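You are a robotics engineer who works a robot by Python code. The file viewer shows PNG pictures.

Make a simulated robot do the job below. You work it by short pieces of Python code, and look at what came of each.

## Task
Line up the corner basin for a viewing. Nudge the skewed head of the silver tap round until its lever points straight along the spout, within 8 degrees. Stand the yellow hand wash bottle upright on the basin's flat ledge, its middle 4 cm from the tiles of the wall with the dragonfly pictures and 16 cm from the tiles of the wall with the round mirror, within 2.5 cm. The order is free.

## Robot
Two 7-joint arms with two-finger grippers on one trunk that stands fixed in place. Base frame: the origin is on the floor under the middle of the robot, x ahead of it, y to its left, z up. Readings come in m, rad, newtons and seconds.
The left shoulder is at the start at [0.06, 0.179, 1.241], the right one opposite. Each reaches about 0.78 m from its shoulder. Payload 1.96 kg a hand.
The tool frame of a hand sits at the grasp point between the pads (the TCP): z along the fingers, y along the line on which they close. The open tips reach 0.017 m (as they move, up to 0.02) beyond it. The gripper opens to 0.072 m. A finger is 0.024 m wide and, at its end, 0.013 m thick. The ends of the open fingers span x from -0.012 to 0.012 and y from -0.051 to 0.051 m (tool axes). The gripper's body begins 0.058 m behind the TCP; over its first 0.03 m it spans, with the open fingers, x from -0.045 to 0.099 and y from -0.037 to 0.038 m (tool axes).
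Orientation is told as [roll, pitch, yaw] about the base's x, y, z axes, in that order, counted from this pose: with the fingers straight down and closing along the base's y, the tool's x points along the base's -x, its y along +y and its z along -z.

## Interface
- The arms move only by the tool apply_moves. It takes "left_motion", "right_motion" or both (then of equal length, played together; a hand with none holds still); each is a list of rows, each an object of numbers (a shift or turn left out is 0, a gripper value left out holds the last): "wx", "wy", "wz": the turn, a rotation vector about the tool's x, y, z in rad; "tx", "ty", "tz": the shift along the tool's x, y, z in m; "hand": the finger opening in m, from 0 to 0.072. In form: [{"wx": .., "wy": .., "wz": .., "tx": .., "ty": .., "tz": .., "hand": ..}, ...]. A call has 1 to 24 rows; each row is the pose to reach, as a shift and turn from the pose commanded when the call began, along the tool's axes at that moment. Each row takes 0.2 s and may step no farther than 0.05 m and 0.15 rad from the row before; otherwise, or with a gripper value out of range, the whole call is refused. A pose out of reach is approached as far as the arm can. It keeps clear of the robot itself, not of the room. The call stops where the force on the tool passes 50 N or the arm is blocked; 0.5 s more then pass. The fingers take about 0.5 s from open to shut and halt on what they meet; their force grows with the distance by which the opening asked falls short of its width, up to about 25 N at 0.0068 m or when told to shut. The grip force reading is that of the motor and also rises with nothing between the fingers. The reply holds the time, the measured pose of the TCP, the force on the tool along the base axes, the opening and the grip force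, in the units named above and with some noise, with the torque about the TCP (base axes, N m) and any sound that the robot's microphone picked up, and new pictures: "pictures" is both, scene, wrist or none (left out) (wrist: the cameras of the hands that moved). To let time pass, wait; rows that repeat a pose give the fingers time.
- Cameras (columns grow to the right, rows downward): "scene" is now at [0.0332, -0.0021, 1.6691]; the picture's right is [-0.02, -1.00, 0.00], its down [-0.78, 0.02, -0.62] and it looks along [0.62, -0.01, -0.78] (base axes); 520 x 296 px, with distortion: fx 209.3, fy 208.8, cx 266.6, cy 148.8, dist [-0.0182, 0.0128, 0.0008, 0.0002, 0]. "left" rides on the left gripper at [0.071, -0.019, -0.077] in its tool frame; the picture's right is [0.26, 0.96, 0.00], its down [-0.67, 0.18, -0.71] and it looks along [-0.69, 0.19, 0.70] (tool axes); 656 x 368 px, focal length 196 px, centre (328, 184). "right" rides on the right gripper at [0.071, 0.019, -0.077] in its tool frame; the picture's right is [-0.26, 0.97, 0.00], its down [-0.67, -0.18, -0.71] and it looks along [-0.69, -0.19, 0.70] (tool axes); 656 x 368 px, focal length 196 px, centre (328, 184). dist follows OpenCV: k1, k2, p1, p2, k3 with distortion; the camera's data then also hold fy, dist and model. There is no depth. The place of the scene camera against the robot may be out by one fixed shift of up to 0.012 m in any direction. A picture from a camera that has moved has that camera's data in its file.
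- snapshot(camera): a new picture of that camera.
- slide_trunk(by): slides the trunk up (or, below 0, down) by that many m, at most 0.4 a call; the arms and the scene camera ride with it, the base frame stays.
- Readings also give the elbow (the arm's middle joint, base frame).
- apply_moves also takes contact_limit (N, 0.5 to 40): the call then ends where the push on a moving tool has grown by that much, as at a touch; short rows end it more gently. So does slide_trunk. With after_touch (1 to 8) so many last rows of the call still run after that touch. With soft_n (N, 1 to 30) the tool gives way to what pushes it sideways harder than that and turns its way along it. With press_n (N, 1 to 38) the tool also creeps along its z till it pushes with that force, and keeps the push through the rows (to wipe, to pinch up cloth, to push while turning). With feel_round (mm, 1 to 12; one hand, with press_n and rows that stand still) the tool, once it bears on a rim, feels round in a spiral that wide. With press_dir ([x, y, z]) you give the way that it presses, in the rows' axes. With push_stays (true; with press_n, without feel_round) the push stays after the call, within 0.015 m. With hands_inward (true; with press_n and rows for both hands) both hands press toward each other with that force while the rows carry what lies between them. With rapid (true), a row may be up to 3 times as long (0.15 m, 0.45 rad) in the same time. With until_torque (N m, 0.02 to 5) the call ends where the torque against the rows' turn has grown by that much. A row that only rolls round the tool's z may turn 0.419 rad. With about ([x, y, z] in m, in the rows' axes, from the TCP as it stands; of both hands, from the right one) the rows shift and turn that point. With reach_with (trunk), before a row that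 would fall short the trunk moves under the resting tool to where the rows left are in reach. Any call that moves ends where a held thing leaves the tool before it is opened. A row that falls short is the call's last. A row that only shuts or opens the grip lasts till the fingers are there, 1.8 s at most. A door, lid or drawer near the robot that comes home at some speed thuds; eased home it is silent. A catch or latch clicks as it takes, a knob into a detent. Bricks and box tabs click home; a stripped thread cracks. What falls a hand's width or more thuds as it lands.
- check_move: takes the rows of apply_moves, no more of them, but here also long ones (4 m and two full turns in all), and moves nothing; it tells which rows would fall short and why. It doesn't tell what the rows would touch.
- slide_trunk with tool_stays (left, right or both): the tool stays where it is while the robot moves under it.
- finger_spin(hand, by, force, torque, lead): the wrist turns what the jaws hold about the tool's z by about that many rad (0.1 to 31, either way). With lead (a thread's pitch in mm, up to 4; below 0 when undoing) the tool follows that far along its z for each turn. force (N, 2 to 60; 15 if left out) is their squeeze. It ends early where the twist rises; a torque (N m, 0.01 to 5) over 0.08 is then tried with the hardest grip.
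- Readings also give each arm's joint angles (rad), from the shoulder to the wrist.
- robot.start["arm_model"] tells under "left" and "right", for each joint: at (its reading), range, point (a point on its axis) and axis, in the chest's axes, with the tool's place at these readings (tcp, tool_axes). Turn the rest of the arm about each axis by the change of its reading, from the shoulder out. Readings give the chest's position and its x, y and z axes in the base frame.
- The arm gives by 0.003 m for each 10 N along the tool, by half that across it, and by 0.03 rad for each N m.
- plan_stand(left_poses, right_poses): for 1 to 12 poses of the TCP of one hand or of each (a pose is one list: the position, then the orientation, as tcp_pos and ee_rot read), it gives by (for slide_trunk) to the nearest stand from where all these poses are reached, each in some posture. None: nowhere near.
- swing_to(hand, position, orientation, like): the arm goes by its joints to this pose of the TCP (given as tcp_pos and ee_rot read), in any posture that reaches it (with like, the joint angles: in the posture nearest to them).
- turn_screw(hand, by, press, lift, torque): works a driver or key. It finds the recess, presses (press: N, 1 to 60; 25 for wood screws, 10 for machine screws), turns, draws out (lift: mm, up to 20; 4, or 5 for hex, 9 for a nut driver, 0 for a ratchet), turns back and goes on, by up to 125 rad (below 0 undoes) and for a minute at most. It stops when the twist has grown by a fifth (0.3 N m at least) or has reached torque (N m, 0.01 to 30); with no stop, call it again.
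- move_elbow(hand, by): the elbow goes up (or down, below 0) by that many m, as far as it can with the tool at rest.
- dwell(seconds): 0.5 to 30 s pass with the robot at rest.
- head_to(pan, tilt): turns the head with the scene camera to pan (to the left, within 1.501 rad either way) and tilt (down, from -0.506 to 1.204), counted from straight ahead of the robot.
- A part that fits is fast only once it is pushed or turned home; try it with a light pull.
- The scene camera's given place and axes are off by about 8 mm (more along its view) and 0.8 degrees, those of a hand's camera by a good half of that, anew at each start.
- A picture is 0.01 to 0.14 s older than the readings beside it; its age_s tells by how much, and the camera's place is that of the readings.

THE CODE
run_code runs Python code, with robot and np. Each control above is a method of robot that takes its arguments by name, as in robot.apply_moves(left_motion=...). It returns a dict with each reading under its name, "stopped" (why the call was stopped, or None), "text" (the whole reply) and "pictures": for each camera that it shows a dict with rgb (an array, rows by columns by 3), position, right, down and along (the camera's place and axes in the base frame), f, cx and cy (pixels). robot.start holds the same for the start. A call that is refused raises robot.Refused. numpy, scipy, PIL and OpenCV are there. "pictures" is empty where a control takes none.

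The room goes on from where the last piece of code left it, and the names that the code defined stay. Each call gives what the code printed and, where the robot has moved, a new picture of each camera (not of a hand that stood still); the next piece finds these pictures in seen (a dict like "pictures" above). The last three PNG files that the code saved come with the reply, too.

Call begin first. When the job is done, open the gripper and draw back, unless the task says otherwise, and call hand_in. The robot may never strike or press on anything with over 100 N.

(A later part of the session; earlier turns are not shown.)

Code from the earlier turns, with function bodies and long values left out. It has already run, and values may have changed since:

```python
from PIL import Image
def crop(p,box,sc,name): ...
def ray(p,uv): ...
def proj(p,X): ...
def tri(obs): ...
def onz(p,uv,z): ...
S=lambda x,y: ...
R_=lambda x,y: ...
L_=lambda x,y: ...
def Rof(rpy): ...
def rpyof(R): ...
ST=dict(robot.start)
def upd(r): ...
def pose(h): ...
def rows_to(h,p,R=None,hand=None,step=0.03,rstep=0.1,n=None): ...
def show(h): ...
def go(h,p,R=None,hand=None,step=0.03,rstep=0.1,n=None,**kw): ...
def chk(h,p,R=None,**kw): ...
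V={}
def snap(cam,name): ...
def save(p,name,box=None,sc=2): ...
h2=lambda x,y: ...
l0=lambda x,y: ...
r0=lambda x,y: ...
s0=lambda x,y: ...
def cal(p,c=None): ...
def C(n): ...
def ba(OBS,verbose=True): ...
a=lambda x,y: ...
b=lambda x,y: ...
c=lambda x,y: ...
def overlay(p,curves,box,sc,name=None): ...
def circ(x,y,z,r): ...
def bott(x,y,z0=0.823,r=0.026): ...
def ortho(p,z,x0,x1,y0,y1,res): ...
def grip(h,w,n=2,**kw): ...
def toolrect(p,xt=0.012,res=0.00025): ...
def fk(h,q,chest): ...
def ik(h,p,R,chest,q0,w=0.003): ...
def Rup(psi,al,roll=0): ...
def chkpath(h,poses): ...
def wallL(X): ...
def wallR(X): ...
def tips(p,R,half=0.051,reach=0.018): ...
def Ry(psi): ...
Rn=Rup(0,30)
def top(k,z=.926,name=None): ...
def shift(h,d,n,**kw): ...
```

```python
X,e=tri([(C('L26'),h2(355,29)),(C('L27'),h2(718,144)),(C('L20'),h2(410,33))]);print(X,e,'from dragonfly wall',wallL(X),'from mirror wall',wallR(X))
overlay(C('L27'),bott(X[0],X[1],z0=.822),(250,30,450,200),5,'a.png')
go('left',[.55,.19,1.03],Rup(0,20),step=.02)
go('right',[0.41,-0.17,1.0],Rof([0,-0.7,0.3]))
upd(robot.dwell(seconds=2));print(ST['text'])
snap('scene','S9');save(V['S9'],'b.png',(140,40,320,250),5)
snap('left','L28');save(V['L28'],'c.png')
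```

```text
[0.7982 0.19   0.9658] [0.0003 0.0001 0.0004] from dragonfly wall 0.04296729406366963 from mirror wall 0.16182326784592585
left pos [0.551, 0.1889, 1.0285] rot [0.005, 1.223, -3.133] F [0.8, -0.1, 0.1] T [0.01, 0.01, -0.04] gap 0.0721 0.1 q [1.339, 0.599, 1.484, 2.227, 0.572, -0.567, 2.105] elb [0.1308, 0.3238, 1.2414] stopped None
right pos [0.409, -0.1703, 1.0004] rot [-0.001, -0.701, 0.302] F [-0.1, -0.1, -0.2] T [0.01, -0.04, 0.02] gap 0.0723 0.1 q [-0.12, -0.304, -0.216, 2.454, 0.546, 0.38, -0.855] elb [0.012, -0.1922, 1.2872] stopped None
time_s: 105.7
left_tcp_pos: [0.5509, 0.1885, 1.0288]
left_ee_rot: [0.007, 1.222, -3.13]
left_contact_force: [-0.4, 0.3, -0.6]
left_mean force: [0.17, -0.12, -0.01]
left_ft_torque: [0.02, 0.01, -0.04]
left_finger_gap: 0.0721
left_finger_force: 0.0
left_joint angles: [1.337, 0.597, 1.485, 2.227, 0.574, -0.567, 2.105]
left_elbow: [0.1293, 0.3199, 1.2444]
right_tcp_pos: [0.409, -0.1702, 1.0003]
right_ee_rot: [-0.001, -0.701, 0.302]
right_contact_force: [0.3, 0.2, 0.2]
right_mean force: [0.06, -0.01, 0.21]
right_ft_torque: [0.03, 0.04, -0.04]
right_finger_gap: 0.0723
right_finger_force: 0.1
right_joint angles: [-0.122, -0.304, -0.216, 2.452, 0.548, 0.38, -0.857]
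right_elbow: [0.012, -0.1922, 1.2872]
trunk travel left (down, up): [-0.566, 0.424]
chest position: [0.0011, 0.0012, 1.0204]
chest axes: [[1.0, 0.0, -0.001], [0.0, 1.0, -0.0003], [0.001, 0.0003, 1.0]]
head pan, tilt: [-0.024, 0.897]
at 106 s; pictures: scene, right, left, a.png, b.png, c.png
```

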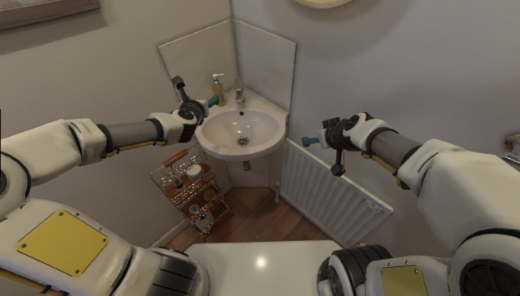

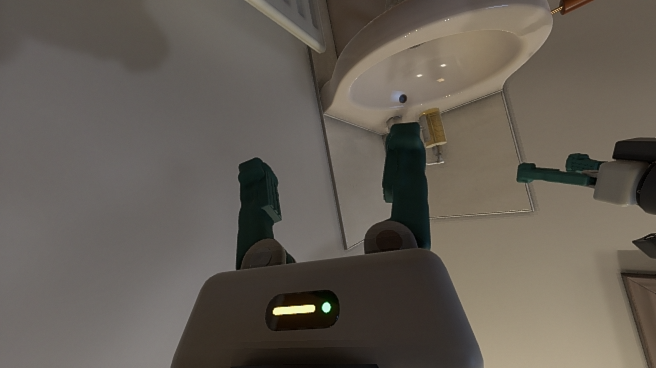

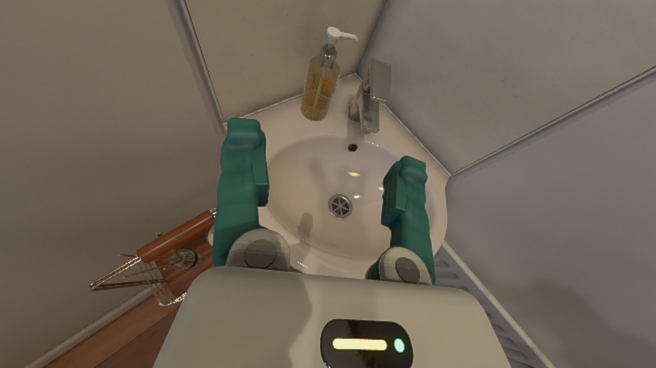

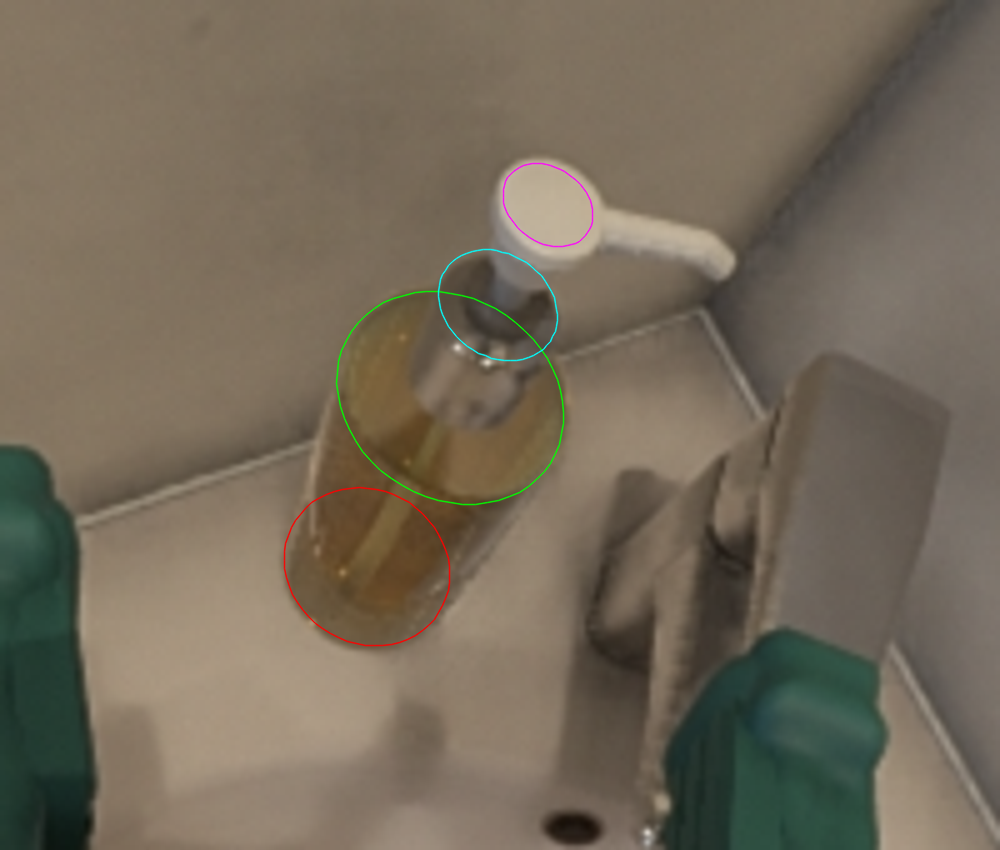

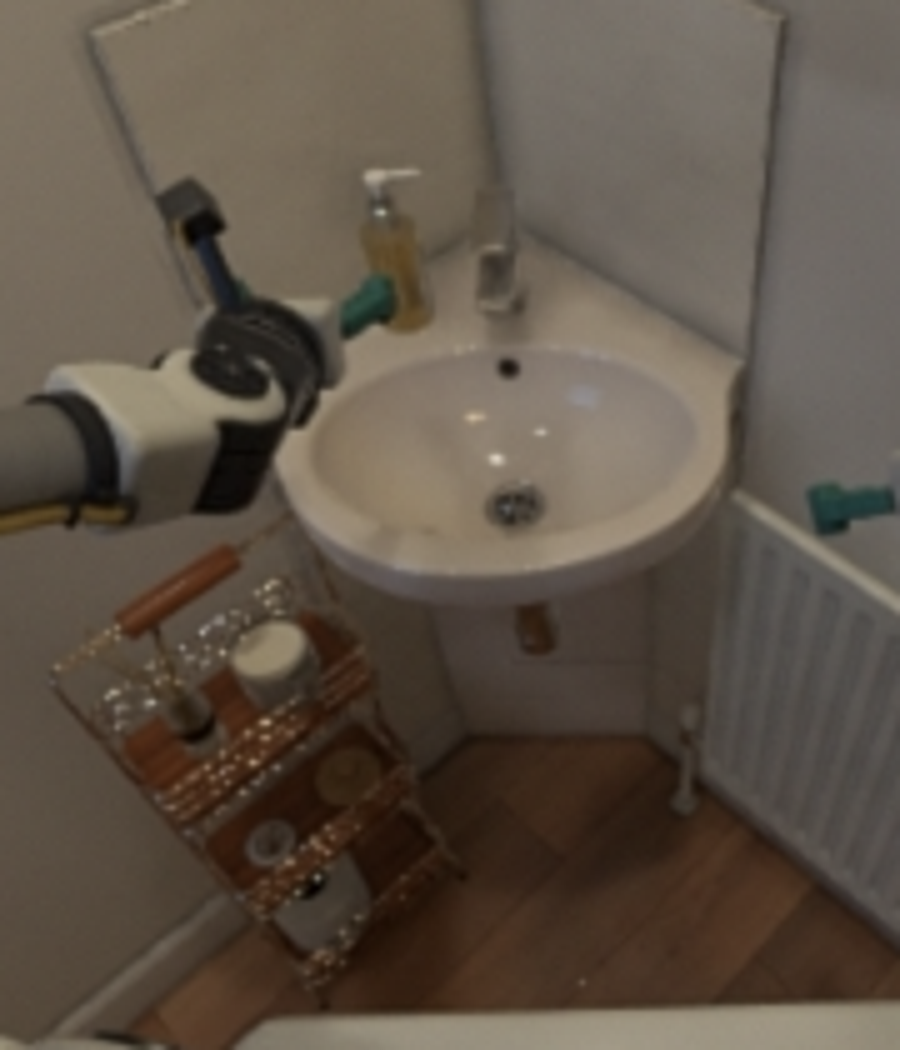

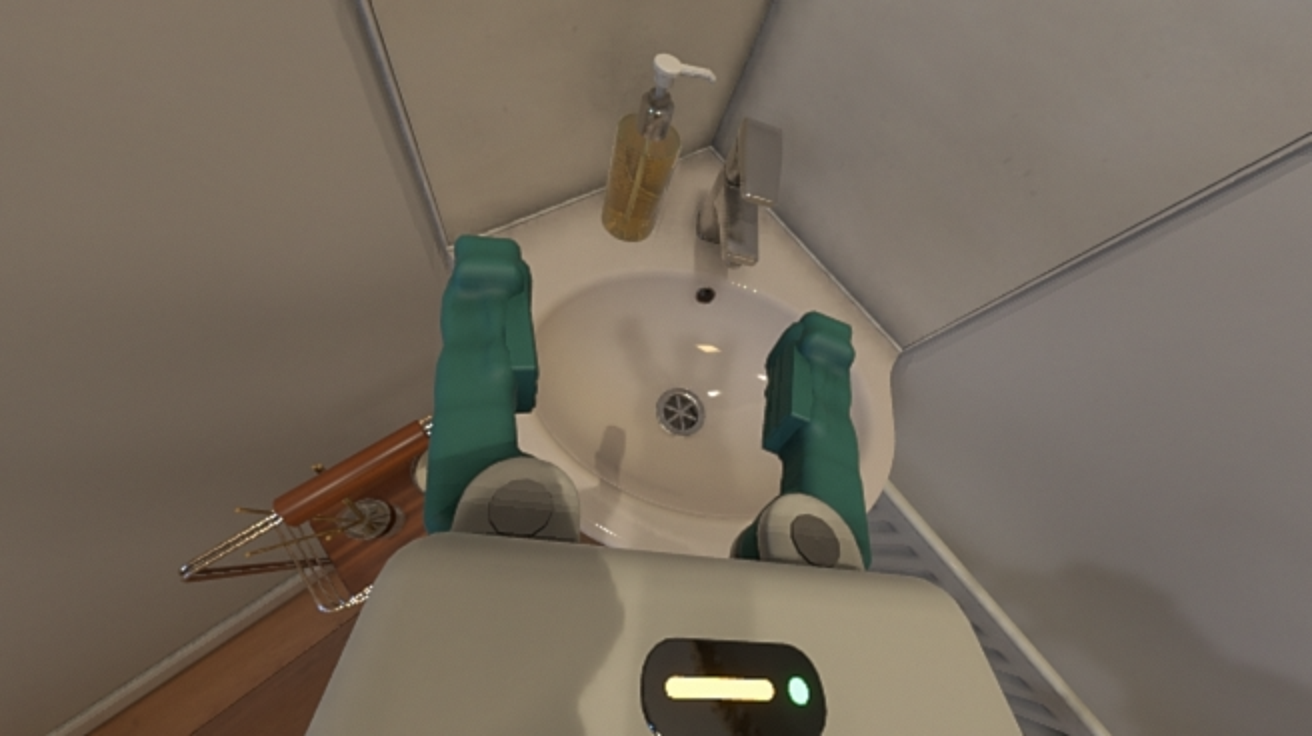

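Request:
hand_in()

```text
Handed in.
```

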